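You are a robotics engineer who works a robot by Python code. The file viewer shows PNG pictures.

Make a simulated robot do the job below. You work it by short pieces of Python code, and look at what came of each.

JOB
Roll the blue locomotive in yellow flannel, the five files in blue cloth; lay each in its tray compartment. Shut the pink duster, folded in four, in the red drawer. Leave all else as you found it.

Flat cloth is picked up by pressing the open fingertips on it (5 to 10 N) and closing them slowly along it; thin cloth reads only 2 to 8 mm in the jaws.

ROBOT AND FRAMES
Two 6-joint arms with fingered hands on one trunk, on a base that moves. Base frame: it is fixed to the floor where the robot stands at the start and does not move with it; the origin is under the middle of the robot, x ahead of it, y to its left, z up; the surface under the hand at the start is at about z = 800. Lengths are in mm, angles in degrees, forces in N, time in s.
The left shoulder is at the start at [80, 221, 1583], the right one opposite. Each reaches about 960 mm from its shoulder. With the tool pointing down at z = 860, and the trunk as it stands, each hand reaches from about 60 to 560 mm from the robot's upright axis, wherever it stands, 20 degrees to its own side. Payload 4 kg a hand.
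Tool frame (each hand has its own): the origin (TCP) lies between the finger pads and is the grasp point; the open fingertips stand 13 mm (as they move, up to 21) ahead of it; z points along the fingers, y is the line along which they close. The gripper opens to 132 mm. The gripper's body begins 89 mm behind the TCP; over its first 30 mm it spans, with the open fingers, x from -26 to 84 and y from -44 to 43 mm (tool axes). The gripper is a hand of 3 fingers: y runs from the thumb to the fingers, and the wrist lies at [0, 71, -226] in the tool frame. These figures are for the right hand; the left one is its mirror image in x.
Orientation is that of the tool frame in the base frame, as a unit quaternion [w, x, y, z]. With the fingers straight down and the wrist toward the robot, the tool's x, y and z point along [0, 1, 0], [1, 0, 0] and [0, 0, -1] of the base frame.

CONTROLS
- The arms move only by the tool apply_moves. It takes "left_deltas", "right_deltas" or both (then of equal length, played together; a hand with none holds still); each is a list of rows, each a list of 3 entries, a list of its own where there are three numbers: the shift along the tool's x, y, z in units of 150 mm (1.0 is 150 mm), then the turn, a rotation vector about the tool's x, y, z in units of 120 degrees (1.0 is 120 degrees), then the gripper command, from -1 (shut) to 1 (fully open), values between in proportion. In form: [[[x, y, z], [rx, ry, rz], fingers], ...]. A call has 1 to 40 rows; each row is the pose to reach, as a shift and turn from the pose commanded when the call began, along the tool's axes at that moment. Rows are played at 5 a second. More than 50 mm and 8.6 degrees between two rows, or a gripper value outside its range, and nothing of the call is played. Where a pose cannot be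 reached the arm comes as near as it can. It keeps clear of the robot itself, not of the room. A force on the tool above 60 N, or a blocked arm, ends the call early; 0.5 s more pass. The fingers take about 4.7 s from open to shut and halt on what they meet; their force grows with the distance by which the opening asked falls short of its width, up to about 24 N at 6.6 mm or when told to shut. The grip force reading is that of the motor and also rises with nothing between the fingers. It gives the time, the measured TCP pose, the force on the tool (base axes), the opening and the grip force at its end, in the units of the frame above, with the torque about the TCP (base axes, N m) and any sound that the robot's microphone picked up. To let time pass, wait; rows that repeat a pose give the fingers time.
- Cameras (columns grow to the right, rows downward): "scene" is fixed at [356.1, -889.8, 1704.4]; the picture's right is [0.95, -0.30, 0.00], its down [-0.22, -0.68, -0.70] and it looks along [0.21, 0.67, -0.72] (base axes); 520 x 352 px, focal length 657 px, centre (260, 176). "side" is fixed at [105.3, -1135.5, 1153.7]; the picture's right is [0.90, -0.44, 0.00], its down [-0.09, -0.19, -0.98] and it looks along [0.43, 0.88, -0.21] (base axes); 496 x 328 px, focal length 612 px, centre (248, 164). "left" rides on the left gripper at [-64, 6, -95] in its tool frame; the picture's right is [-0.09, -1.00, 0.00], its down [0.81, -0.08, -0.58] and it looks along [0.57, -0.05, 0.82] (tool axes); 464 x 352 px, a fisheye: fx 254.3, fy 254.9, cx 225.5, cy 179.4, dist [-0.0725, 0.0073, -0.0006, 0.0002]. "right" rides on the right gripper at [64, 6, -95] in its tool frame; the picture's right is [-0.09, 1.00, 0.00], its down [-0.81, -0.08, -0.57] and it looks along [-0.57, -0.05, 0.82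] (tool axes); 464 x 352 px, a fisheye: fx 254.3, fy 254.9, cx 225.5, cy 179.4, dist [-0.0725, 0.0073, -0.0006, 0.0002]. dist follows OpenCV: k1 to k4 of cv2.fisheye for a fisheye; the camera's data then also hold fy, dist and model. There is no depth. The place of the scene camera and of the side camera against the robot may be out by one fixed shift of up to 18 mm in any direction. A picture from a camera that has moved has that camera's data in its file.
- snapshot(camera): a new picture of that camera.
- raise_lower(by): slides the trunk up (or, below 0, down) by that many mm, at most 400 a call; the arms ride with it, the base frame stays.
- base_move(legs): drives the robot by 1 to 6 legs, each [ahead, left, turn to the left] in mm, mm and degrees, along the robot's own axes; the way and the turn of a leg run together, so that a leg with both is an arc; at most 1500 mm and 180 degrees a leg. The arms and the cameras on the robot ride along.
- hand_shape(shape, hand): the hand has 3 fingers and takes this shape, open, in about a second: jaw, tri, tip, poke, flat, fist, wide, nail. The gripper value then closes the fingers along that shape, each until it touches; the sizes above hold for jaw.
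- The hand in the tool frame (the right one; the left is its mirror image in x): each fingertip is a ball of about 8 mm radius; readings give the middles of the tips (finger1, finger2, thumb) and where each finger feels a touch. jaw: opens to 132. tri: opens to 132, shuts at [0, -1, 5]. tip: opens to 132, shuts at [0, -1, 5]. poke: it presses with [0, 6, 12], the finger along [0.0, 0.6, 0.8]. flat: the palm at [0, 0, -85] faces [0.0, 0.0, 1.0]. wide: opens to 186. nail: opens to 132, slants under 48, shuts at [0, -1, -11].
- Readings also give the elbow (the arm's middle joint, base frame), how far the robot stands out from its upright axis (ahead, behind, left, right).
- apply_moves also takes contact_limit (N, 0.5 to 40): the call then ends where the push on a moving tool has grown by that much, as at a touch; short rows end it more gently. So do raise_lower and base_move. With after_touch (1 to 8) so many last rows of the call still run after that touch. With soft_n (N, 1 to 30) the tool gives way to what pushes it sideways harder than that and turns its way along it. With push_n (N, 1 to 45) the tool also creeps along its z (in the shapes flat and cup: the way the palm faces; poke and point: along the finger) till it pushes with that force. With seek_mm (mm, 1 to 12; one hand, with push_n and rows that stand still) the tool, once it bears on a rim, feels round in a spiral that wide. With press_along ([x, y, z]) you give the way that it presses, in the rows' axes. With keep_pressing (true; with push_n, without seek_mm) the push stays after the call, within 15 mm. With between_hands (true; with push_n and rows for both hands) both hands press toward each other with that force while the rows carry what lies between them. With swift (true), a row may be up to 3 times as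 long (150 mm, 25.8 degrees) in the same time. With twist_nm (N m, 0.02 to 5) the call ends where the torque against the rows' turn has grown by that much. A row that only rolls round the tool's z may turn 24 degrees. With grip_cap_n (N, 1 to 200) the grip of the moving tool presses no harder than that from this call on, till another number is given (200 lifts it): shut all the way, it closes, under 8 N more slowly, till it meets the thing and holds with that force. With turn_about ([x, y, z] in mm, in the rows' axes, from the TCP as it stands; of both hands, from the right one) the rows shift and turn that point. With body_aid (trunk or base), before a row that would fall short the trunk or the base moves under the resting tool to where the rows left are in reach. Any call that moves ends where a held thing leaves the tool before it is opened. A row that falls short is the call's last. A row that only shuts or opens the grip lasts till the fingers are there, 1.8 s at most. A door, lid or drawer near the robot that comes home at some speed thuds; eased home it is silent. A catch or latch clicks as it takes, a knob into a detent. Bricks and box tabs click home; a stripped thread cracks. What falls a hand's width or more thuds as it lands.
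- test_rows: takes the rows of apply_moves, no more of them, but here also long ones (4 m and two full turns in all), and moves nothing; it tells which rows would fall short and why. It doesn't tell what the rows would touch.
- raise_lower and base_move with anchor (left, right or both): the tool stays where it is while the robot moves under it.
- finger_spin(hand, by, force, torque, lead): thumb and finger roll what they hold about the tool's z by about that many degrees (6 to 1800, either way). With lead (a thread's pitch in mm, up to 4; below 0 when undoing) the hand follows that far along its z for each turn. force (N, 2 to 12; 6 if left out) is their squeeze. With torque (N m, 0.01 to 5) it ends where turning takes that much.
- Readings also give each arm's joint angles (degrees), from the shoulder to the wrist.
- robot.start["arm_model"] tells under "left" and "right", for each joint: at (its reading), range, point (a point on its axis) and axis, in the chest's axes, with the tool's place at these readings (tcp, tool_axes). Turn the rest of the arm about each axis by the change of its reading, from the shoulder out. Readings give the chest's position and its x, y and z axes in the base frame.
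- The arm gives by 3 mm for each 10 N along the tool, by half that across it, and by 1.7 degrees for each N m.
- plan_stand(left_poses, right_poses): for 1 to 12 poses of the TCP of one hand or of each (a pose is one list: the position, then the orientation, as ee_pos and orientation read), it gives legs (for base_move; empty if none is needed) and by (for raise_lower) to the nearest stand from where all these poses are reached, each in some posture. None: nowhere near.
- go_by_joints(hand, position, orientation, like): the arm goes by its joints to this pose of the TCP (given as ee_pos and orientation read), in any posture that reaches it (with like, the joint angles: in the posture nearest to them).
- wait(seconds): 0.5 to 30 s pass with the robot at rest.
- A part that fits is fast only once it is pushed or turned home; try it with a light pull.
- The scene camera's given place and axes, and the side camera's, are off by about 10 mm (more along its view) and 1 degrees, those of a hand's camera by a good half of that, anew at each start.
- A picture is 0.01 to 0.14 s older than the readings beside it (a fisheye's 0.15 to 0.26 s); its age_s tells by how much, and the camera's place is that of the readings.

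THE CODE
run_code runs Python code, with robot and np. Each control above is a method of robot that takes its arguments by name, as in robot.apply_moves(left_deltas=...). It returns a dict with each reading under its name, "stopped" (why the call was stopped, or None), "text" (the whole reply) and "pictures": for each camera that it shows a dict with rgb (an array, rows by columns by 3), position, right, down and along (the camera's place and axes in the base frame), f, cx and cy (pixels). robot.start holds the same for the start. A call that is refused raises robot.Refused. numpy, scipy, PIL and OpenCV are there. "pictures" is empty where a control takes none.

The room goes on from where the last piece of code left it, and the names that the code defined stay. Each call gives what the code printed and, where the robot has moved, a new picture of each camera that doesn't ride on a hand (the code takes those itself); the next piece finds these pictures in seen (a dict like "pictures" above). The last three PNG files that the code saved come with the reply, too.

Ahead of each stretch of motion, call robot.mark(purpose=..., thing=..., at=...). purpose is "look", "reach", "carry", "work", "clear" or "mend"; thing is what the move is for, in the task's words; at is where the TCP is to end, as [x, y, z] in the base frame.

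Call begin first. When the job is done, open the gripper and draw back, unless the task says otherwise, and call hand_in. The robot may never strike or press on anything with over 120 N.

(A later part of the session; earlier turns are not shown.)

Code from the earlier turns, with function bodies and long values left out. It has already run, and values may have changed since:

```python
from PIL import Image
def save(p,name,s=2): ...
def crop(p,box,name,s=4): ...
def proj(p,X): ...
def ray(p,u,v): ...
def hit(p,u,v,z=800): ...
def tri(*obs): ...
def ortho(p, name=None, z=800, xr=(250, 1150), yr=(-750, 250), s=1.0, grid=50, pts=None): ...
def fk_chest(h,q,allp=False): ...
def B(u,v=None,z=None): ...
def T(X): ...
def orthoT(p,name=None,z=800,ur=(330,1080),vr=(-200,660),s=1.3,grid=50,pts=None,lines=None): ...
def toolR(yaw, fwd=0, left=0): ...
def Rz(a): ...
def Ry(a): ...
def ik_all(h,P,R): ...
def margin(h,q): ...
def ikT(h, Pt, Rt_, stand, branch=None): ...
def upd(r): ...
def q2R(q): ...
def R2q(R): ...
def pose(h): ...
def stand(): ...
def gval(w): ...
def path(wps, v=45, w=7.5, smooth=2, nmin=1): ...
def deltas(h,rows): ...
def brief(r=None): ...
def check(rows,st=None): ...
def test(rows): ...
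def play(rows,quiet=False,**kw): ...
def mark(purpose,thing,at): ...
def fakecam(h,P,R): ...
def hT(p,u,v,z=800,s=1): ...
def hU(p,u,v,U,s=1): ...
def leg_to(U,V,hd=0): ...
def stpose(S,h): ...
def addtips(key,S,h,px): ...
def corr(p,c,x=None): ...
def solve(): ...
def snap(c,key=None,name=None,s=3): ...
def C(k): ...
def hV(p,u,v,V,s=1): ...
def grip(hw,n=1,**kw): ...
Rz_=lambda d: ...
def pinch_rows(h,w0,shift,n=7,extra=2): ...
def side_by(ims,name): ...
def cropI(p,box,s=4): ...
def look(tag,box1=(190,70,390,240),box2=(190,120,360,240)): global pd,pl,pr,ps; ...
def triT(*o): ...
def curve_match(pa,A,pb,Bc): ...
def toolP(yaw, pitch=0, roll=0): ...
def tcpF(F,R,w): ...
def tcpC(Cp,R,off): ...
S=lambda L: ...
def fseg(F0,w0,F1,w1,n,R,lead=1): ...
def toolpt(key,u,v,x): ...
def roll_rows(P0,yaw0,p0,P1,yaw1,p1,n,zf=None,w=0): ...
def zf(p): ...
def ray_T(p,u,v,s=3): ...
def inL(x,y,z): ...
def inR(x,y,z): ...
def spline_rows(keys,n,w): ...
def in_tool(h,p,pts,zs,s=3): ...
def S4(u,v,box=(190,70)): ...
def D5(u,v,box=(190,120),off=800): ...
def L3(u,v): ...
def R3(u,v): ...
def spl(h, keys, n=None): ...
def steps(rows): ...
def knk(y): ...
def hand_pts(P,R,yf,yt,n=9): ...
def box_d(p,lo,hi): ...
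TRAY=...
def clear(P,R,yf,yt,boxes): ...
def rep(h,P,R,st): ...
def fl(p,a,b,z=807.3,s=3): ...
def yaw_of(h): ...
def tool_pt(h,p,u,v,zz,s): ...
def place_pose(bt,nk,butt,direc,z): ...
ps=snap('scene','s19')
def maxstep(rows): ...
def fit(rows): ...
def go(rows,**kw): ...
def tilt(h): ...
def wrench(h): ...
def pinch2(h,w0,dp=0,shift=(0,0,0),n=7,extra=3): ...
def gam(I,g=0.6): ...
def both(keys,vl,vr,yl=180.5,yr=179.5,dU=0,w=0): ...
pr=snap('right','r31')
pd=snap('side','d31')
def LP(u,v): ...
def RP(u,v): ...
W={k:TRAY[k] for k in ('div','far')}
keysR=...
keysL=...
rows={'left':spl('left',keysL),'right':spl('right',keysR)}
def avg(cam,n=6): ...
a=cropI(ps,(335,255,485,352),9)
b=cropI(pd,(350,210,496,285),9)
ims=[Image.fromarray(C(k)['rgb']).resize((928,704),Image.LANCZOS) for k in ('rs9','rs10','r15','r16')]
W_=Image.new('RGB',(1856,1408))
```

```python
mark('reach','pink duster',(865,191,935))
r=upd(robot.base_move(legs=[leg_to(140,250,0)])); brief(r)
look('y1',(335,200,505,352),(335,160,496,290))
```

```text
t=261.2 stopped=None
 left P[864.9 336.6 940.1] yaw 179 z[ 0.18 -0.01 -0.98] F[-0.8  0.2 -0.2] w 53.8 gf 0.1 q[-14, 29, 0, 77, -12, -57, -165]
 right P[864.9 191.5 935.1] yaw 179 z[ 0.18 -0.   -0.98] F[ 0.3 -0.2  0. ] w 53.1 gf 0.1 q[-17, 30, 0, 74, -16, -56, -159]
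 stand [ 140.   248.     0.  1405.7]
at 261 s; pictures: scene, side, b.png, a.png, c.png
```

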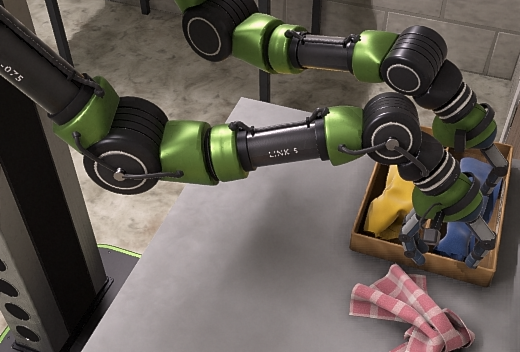

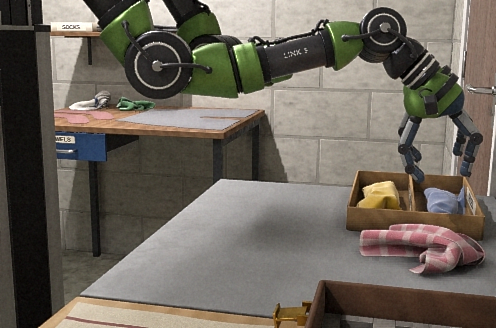

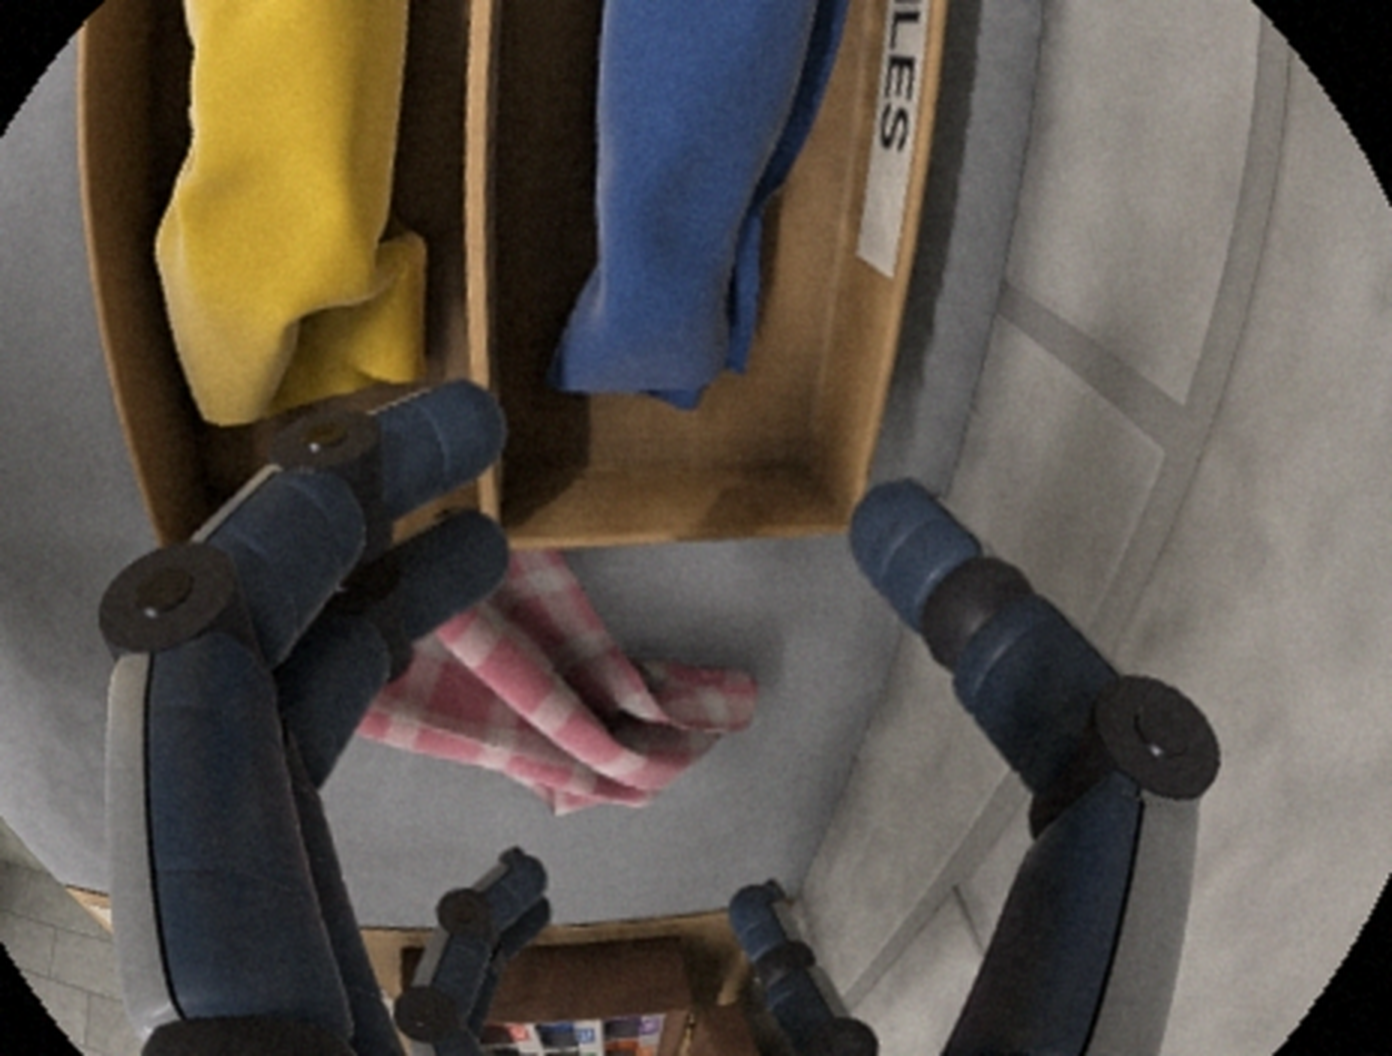

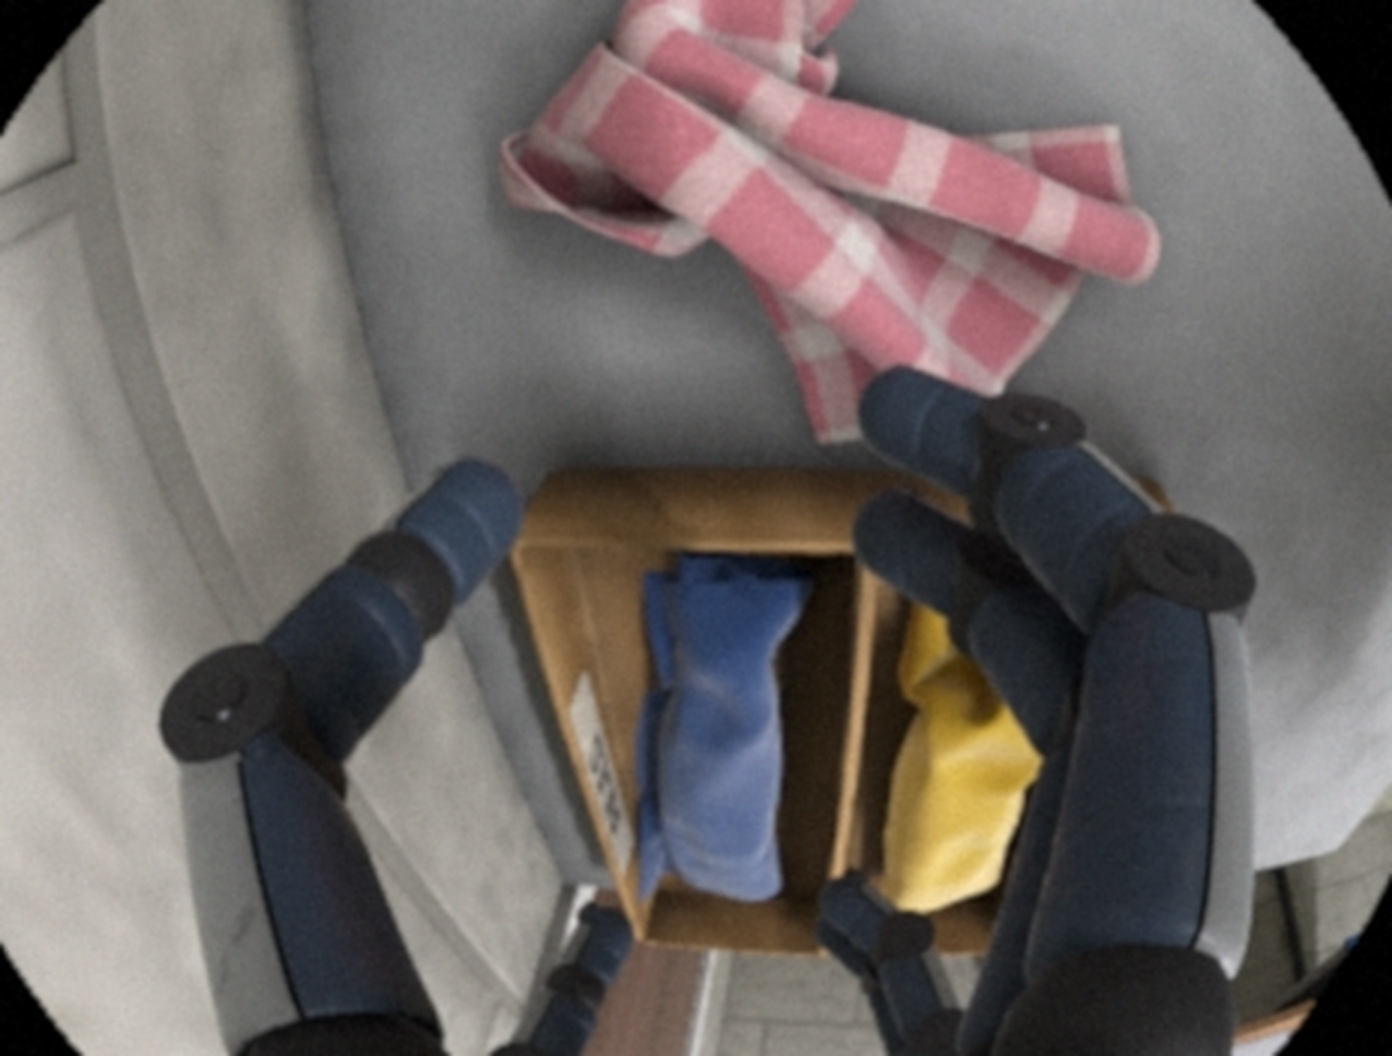

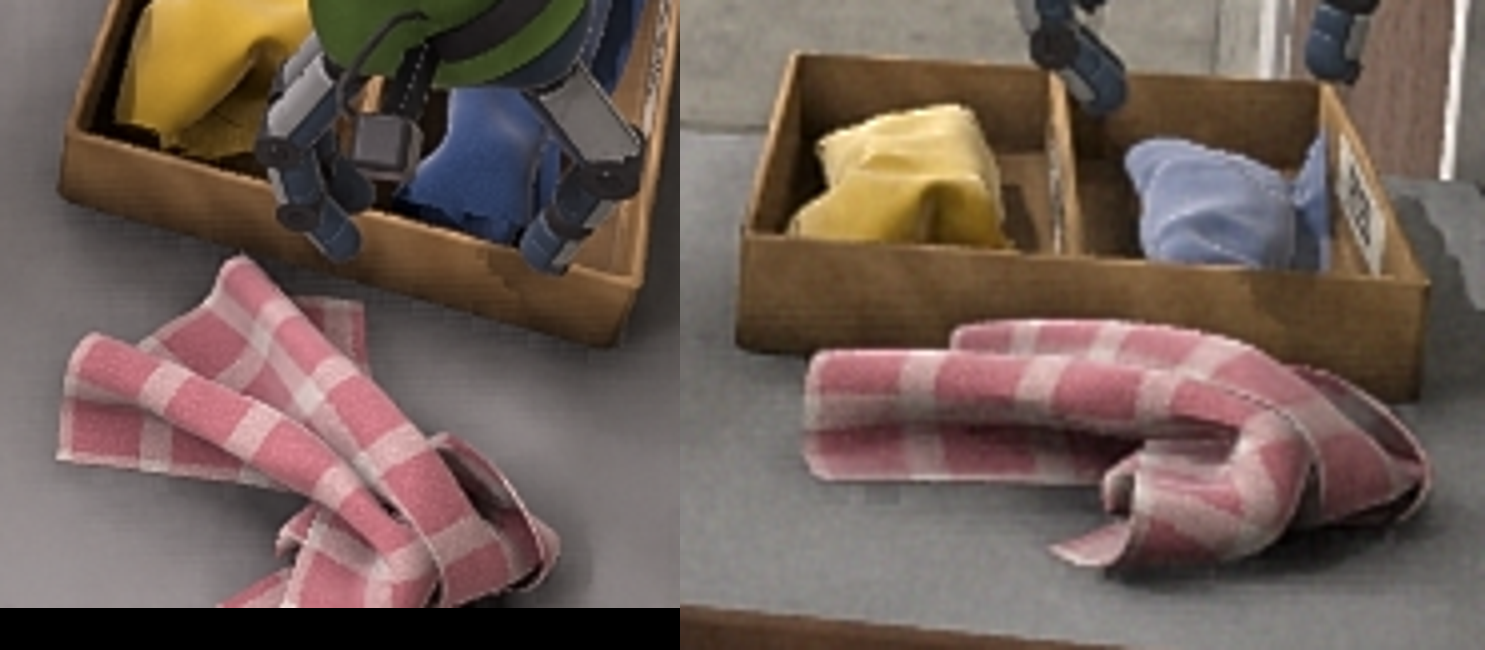

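```python
I1=orthoT(pr,None,z=801,ur=(700,980),vr=(60,290),s=3.4,grid=20)
I2=orthoT(ps,None,z=801,ur=(700,980),vr=(60,290),s=3.4,grid=20)
side_by([I1,I2],'a.png')
def sc(x,y): return (ps,335+x/4,200+y/4)
def sd(x,y): return (pd,335+(x-680)/5,160+y/5)
def rr(x,y): return (pr,x/3,y/3)
print('A',triT(rr(1117,126),sc(57,461),sd(815,478)))
print('ridge1 end',triT(rr(1157,245),sc(88,338),sd(815,355)))
print('stripe1 on ridge1',triT(rr(1052,205),sc(165,372),sd(918,358)))
print('stripe2 on ridge1',triT(rr(920,160),sc(258,410),sd(1037,362)))
print('B',triT(rr(820,443),sc(363,302)))
```

```text
A (array([748.7, 135.8, 801.3]), array([0.8, 1.2, 0.9]))
ridge1 end (array([747.1, 169.9, 832.9]), array([1.6, 2.5, 1.4]))
stripe1 on ridge1 (array([780.6, 161.9, 836.6]), array([2.3, 2.3, 1.4]))
stripe2 on ridge1 (array([817.6, 152.2, 842.2]), array([2.3, 3. , 2. ]))
B (array([847.1, 253.5, 799.3]), array([0.4, 0.4]))
at 261 s; pictures: a.png
```

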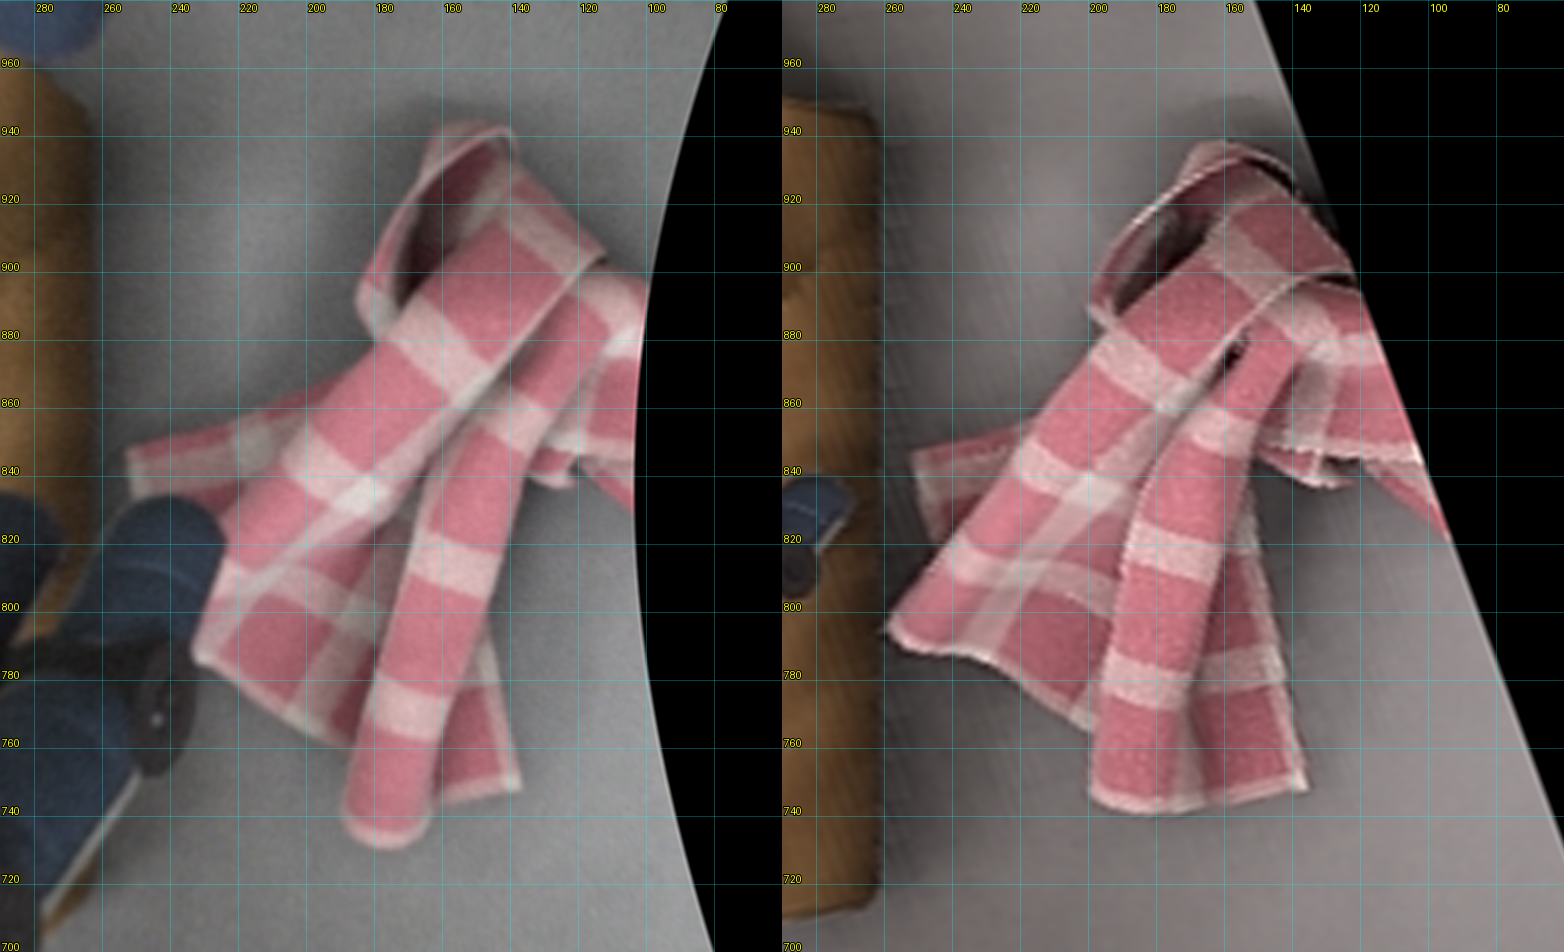

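```python
def tips(P,R,w):
    y=w/2+8.3
    return np.array([P+R@np.array(t) for t in ([12,y,5],[-12,y,5],[0,-y,4])])
def tcp_for(tip,i,R,w):
    return np.array(tip,float)-tips(np.zeros(3),R,w)[i]
for roll in (-5,5):
    R=toolP(165,8,roll); P=tcp_for((758,148,810),1,R,31); print(roll,P.round(1),tips(P,R,31).round(1))
for V in (130,50,-30):
    for yaw in (165,155):
        print(V,yaw,rep('right',np.array([775,V,817.]),toolP(yaw,8,0),stand()))
```

```text
-5 [777.  130.1 817.2] [[752.1 124.8 807.9]
 [758.  148.  810. ]
 [800.4 124.2 816.6]]
5 [777.  131.  819.3] [[751.5 125.  812.1]
 [758.  148.  810. ]
 [800.2 124.4 818.6]]
130 165 ([-15, 15, 0, 77, -29, -52, -140], 32)
130 155 ([-17, 17, 0, 74, -36, -58, -127], 45)
50 165 ([-6, 13, 0, 80, -21, -49, -152], 20)
50 155 ([-8, 14, 0, 78, -30, -53, -138], 34)
-30 165 ([4, 13, 0, 81, -11, -46, -165], 7)
-30 155 ([2, 13, 0, 79, -23, -49, -149], 23)
at 261 s; pictures: none, as the robot has not moved
```

```python
R=toolP(164,8,3); Pa=tcp_for((758.5,146.5,810),1,R,31); print(Pa)
mark('reach','pink duster',Pa)
rows={'right':spl('right',[(0,None,(179,10,0),31),(4,Pa+[22,8,78],(169,9,2),31),(7,Pa+[1,-4,30],(164,8,3),31),(9,Pa+[0,-0.5,6],(164,8,3),31)])}
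r=go(rows)
look('y2',(335,200,505,352),(335,160,496,290))
print(tips(*pose('right'),31).round(1))
```

```text
[777.17238313 128.95152072 818.87879402]
right max step 28.5 3.4
right n 9 min margin 15.4 end q [-17, 17, 0, 76, -32, -55, -139]
t=263.5 stopped=None
 left P[864.9 336.  940.2] yaw 179 z[ 0.17 -0.01 -0.98] F[-0.5  0.3  0.1] w 53.8 gf 0.0 q[-14, 29, 0, 77, -12, -57, -165]
 right P[776.5 128.2 824.9] yaw 164 z[ 0.12 -0.09 -0.99] F[ 0.  -0.5  0.7] w 31.0 gf 0.1 q[-17, 16, 0, 77, -32, -56, -139]
 stand [ 139.6  247.1    0.  1405.7]
 extra {"right joints allow a turn about the tool's z of": [320.0, -20.0]}
[[751.  122.8 817.3]
 [757.8 145.8 816.1]
 [799.6 121.3 824.1]]
at 263 s; pictures: scene, side, b.png, a.png, c.png
```

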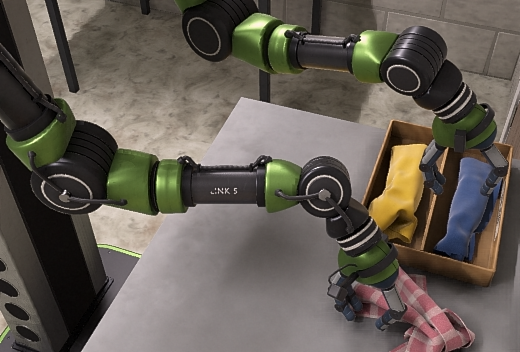

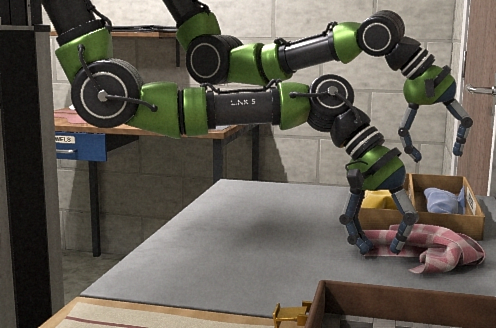

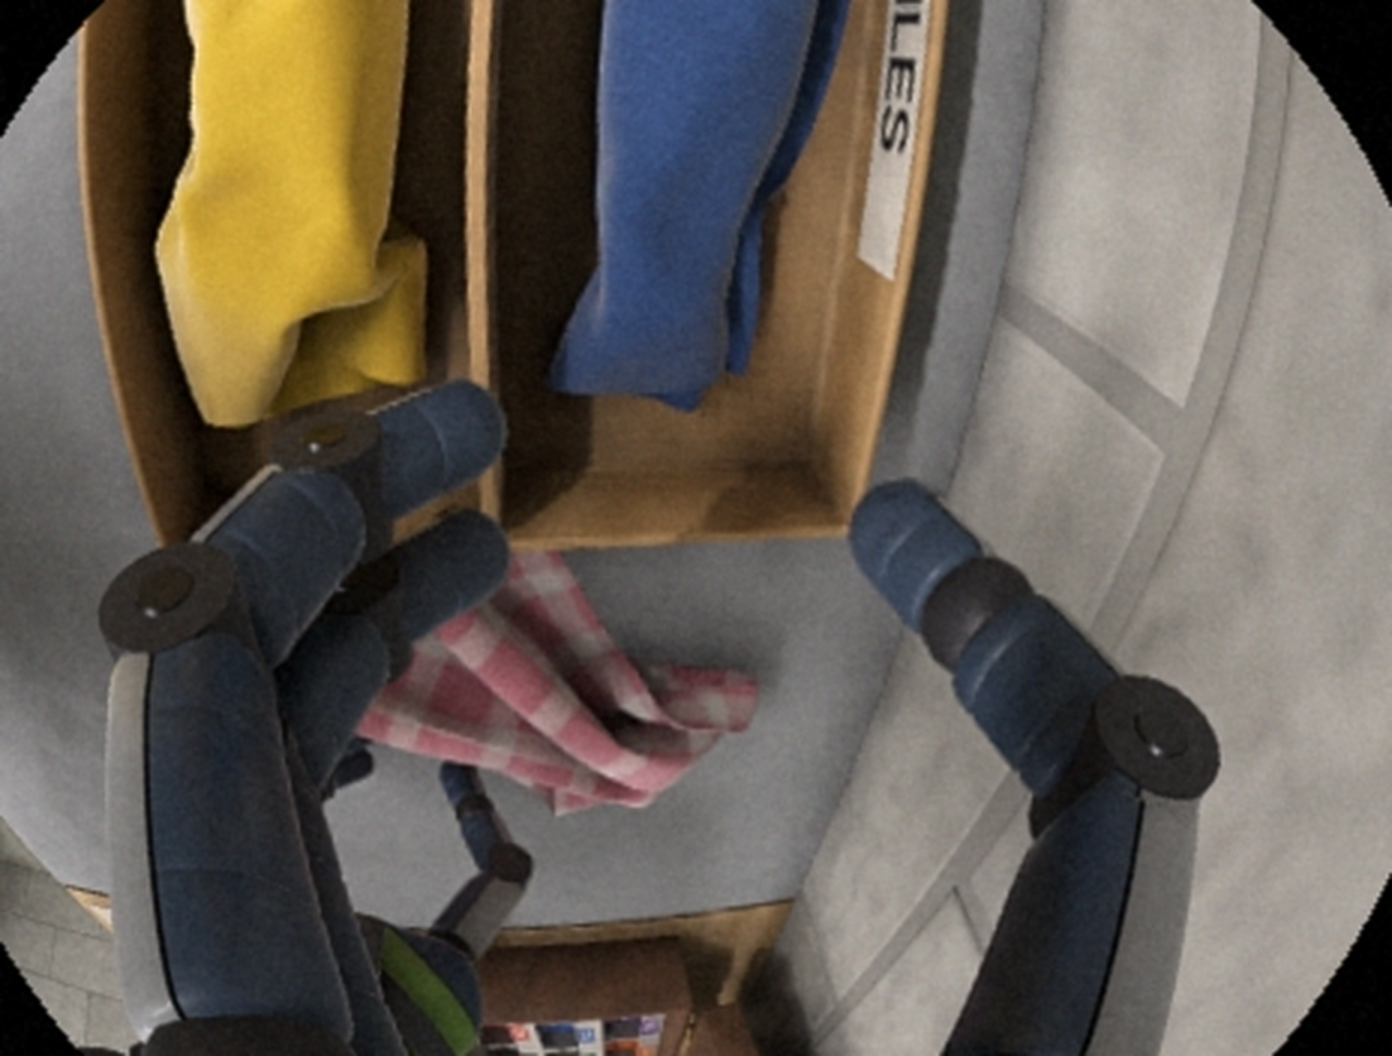

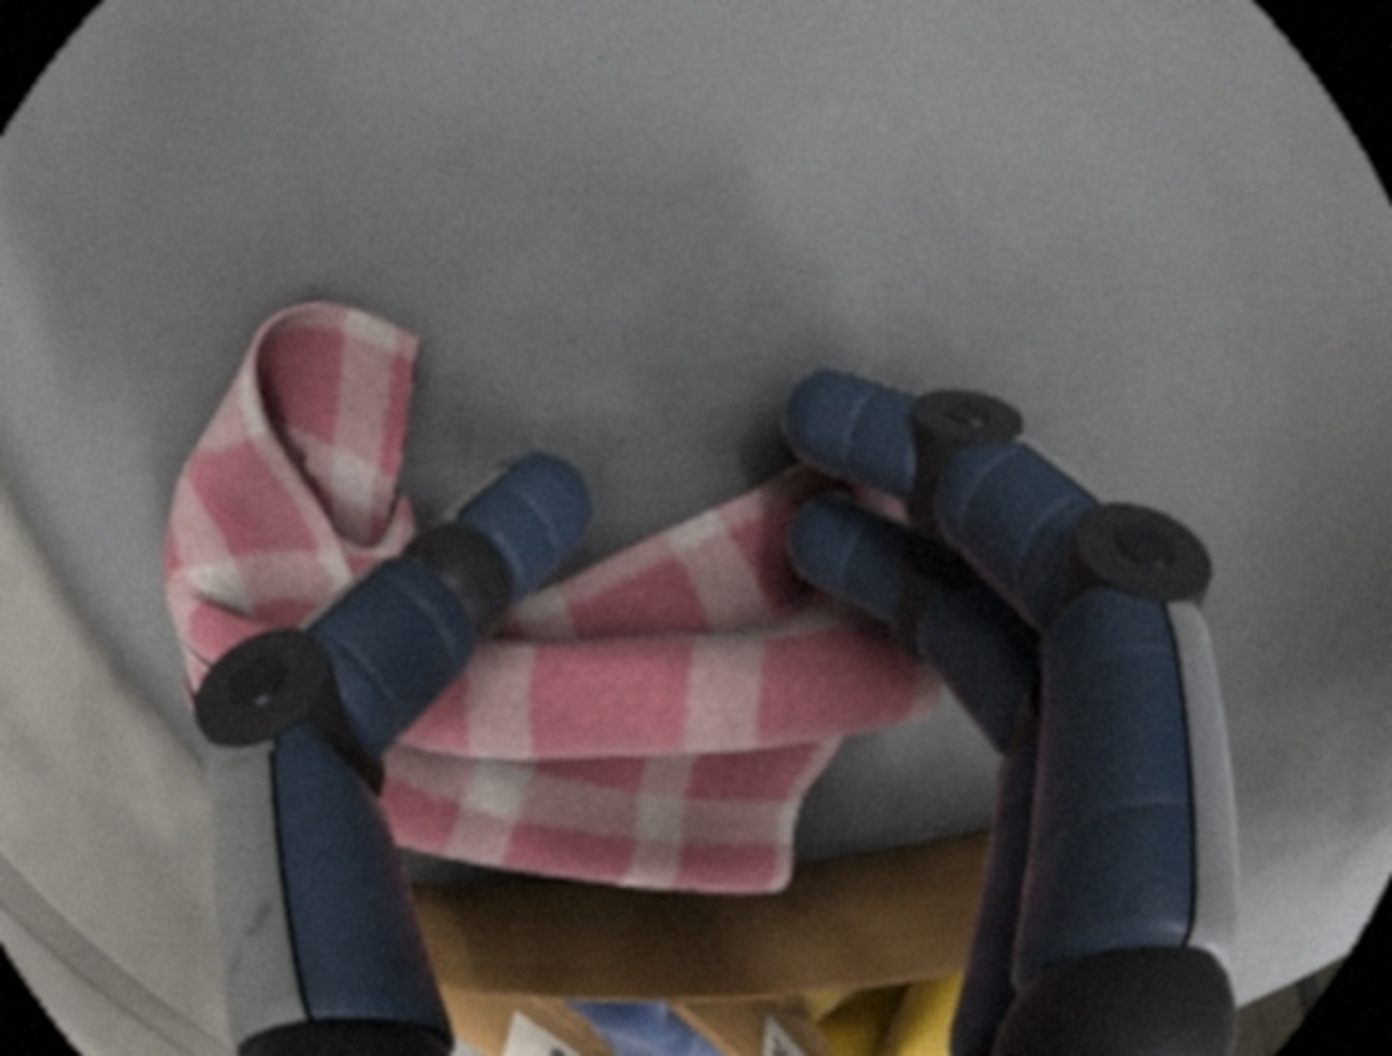

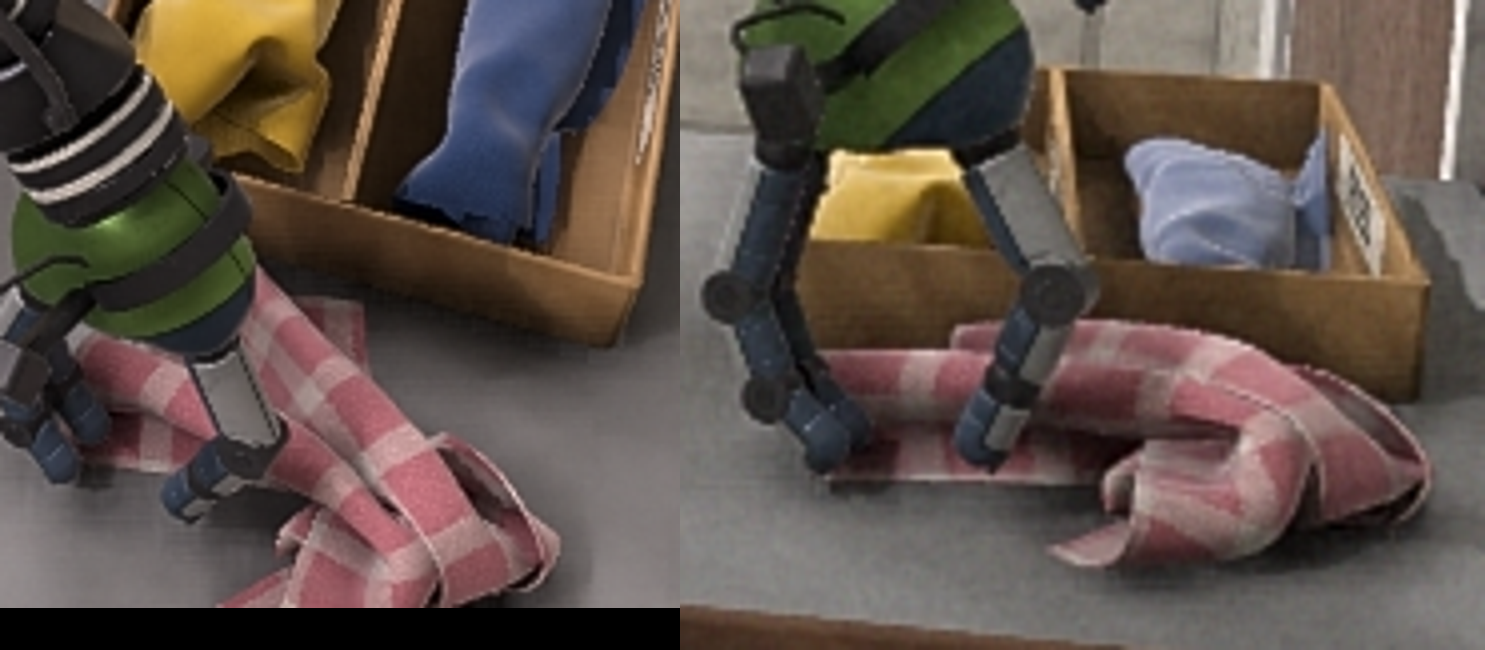

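```python
P0,R=pose('right')
mark('work','pink duster',(760,40,818))
rows={'right':spl('right',[(0,None,(164,8,3),31),(2,(777,129,818.5),(164,8,3),31),(4,(777,129,818.5),(164,8,3),31),(7,(772,108,818.5),(164,8,3),31),(13,(758,40,818.5),(163,8,3),31)])}
r=go(rows,push_n=4)
look('y3',(320,200,490,352),(320,160,481,290))
```

```text
right max step 14.0 0.3
right n 13 min margin 23.1 end q [-7, 11, 0, 83, -25, -52, -149]
t=266.6 stopped=None
 left P[864.9 335.7 940.2] yaw 179 z[ 0.17 -0.01 -0.98] F[-0.4  0.3  0.2] w 53.8 gf 0.0 q[-14, 29, 0, 77, -12, -57, -165]
 right P[758.5  39.9 819.4] yaw 163 z[ 0.12 -0.09 -0.99] F[0.6 0.4 1.9] w 31.0 gf 0.1 q[-7, 10, 0, 84, -25, -52, -150]
 stand [ 139.2  246.7    0.  1405.7]
 extra {"right joints allow a turn about the tool's z of": [130.0, -10.0]}
at 267 s; pictures: scene, side, b.png, a.png, c.png
```

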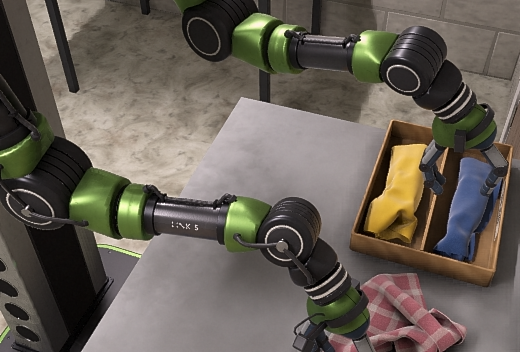

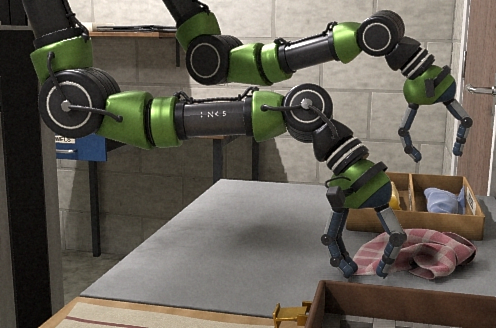

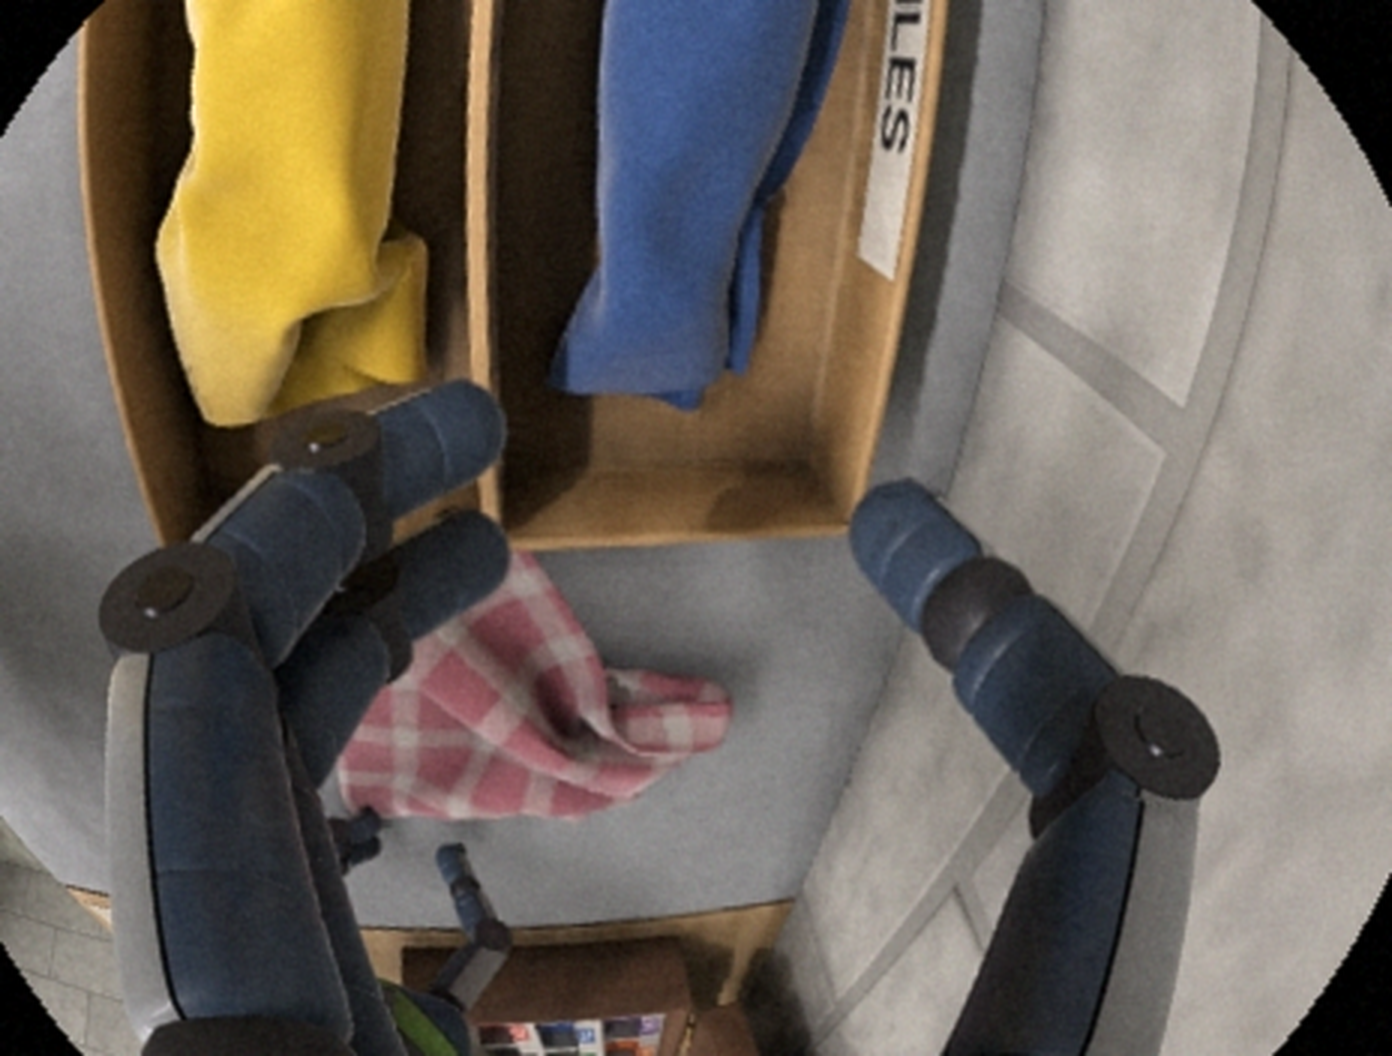

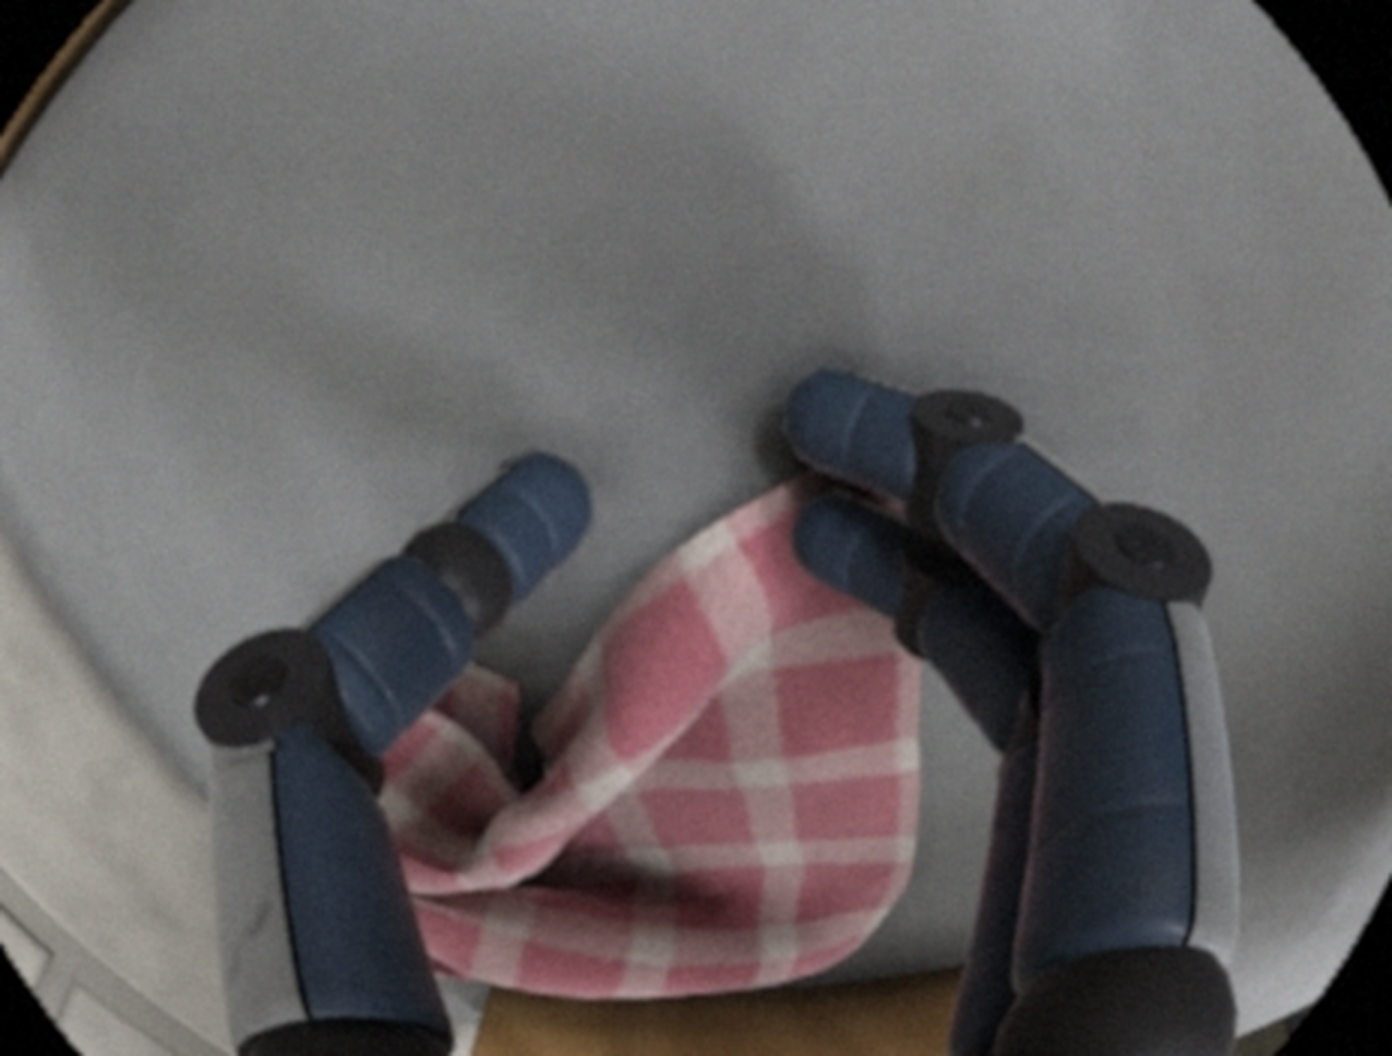

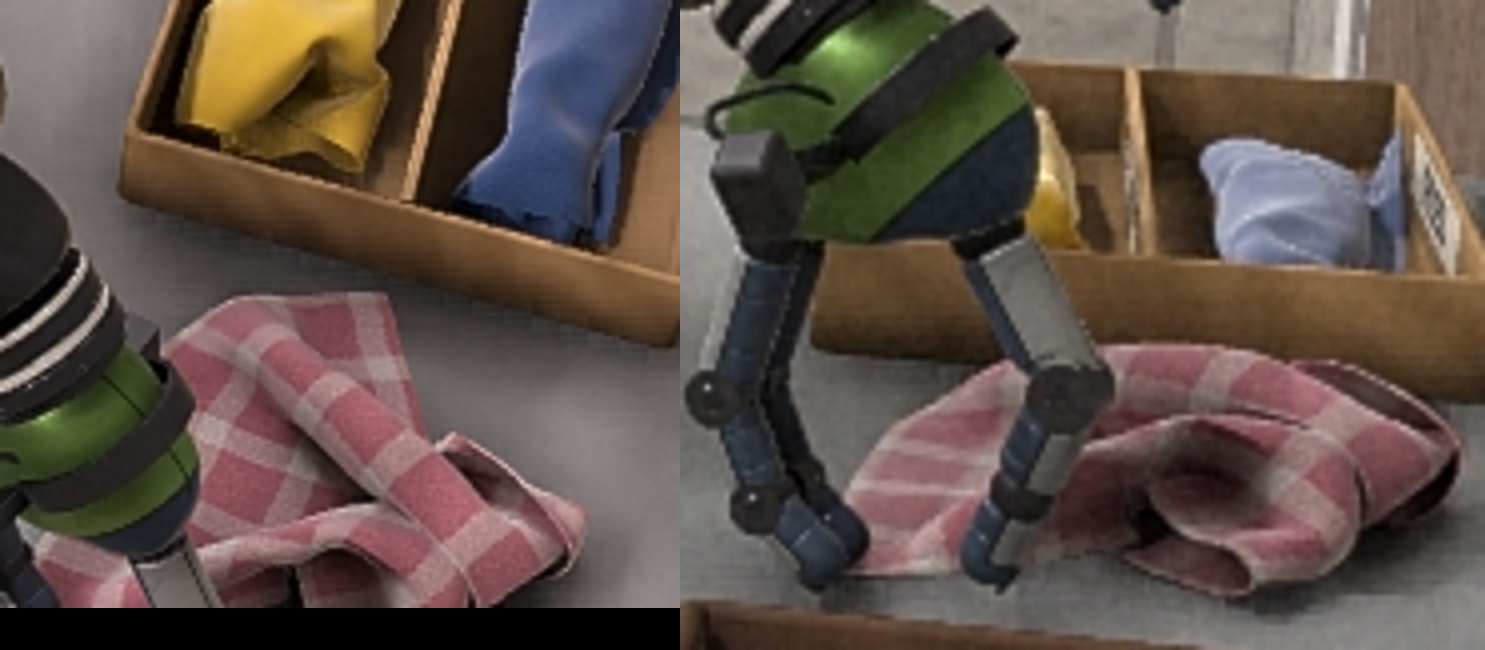

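```python
I1=orthoT(pr,None,z=801.5,ur=(690,960),vr=(10,280),s=3,grid=20)
I2=orthoT(ps,None,z=801.5,ur=(690,960),vr=(10,280),s=3,grid=20)
side_by([I1,I2],'a.png')
print(tips(*pose('right'),31).round(1))
```

```text
[[733.   34.8 811.6]
 [740.   57.7 810.5]
 [781.6  32.9 818.8]]
at 267 s; pictures: a.png
```

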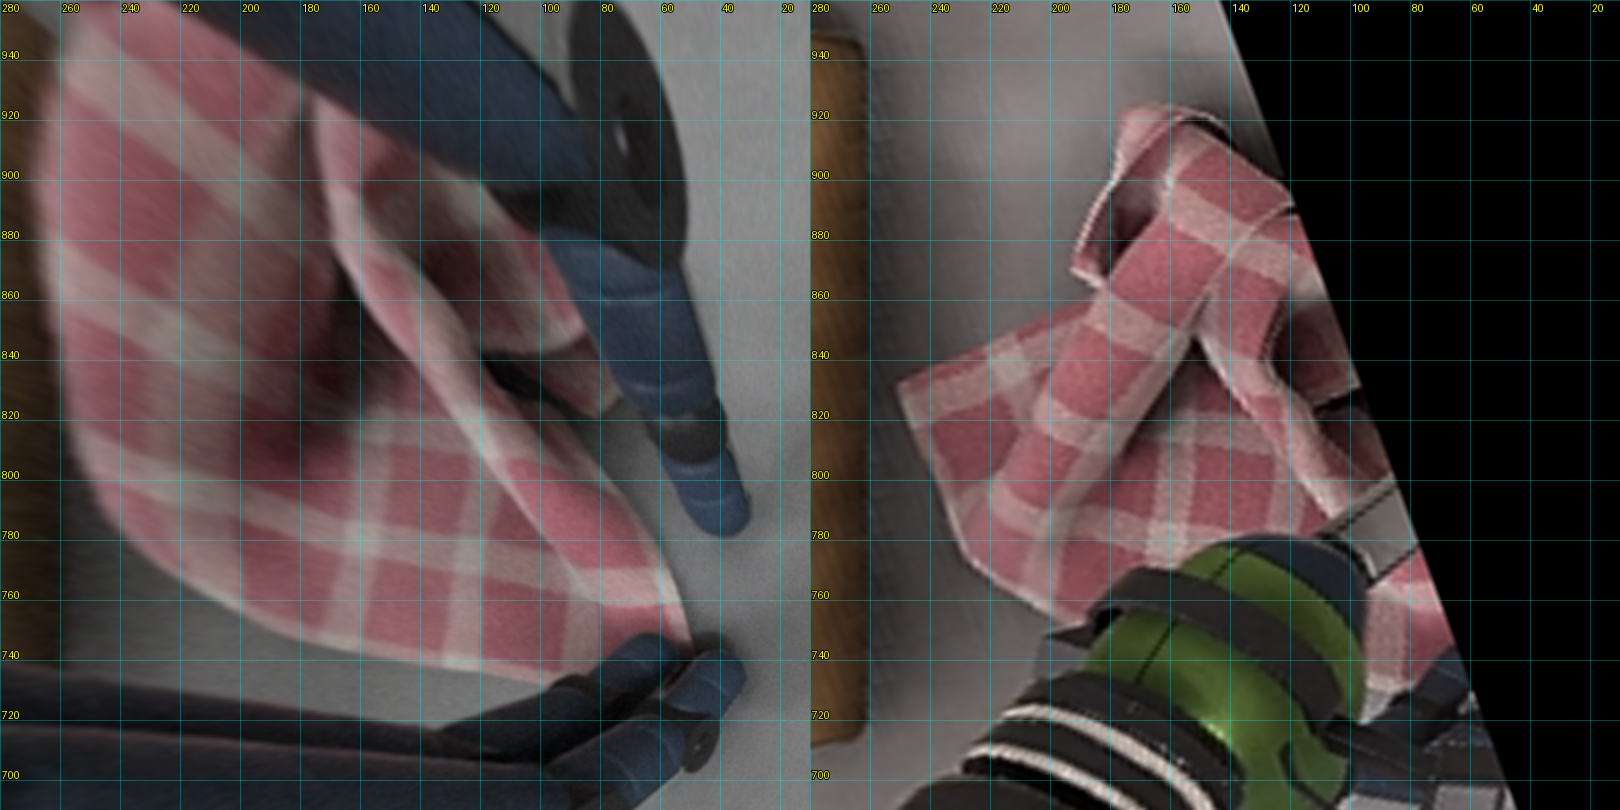

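```python
PB=np.array([810.,224,834]); PA=np.array([760.,74,836])
print(rep('left',PB,toolP(200,0),stand()),rep('right',PA,toolP(166,0),stand()))
print(clear(np.array([810.,224,815]),toolP(200,0),24,-24,{'rgt':TRAY['rgt']}))
mark('reach','pink duster',PB)
rows={'left':spl('left',[(0,None,(179,10),31),(4,(835,270,915),(190,5),31),(7,(814,231,872),(198,1),31),(10,PB+[0,0,6],(200,-0.7),31)]),
      'right':spl('right',[(0,None,(163,8,3),31),(3,(758.5,40,828),(163,7,2.5),31),(6,(759,55,843),(165,3,1),31),(10,PA+[0,0,4],(166,-0.5,0),31)])}
r=go(rows)
look('y4',(320,200,490,352),(320,160,481,290))
```

```text
([-27, 37, 0, 47, -33, -59, -122], 45) ([-8, 15, 0, 82, -16, -60, -155], 17)
{'rgt': np.float64(13.2)}
left max step 23.2 3.4
right max step 8.9 1.9
left n 10 min margin 12.4 end q [-27, 37, 0, 48, -32, -60, -123]
right n 10 min margin 16.4 end q [-8, 16, 0, 82, -16, -61, -155]
t=269.2 stopped=None
 left P[809.6 223.6 840.3] yaw -160 z[-0.01 -0.   -1.  ] F[-0.6  0.4  0.3] w 31.0 gf 0.1 q[-27, 36, 0, 51, -32, -62, -124]
 right P[759.9  73.6 838.9] yaw 165 z[-0.01 -0.   -1.  ] F[-0.4 -0.8  0.6] w 30.7 gf 0.1 q[-8, 15, 0, 83, -16, -62, -155]
 stand [ 139.7  246.3    0.  1405.7]
 extra {"left joints allow a turn about the tool's z of": [30.0, -40.0], "right joints allow a turn about the tool's z of": [30.0, -10.0]}
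at 269 s; pictures: scene, side, b.png, a.png, c.png
```

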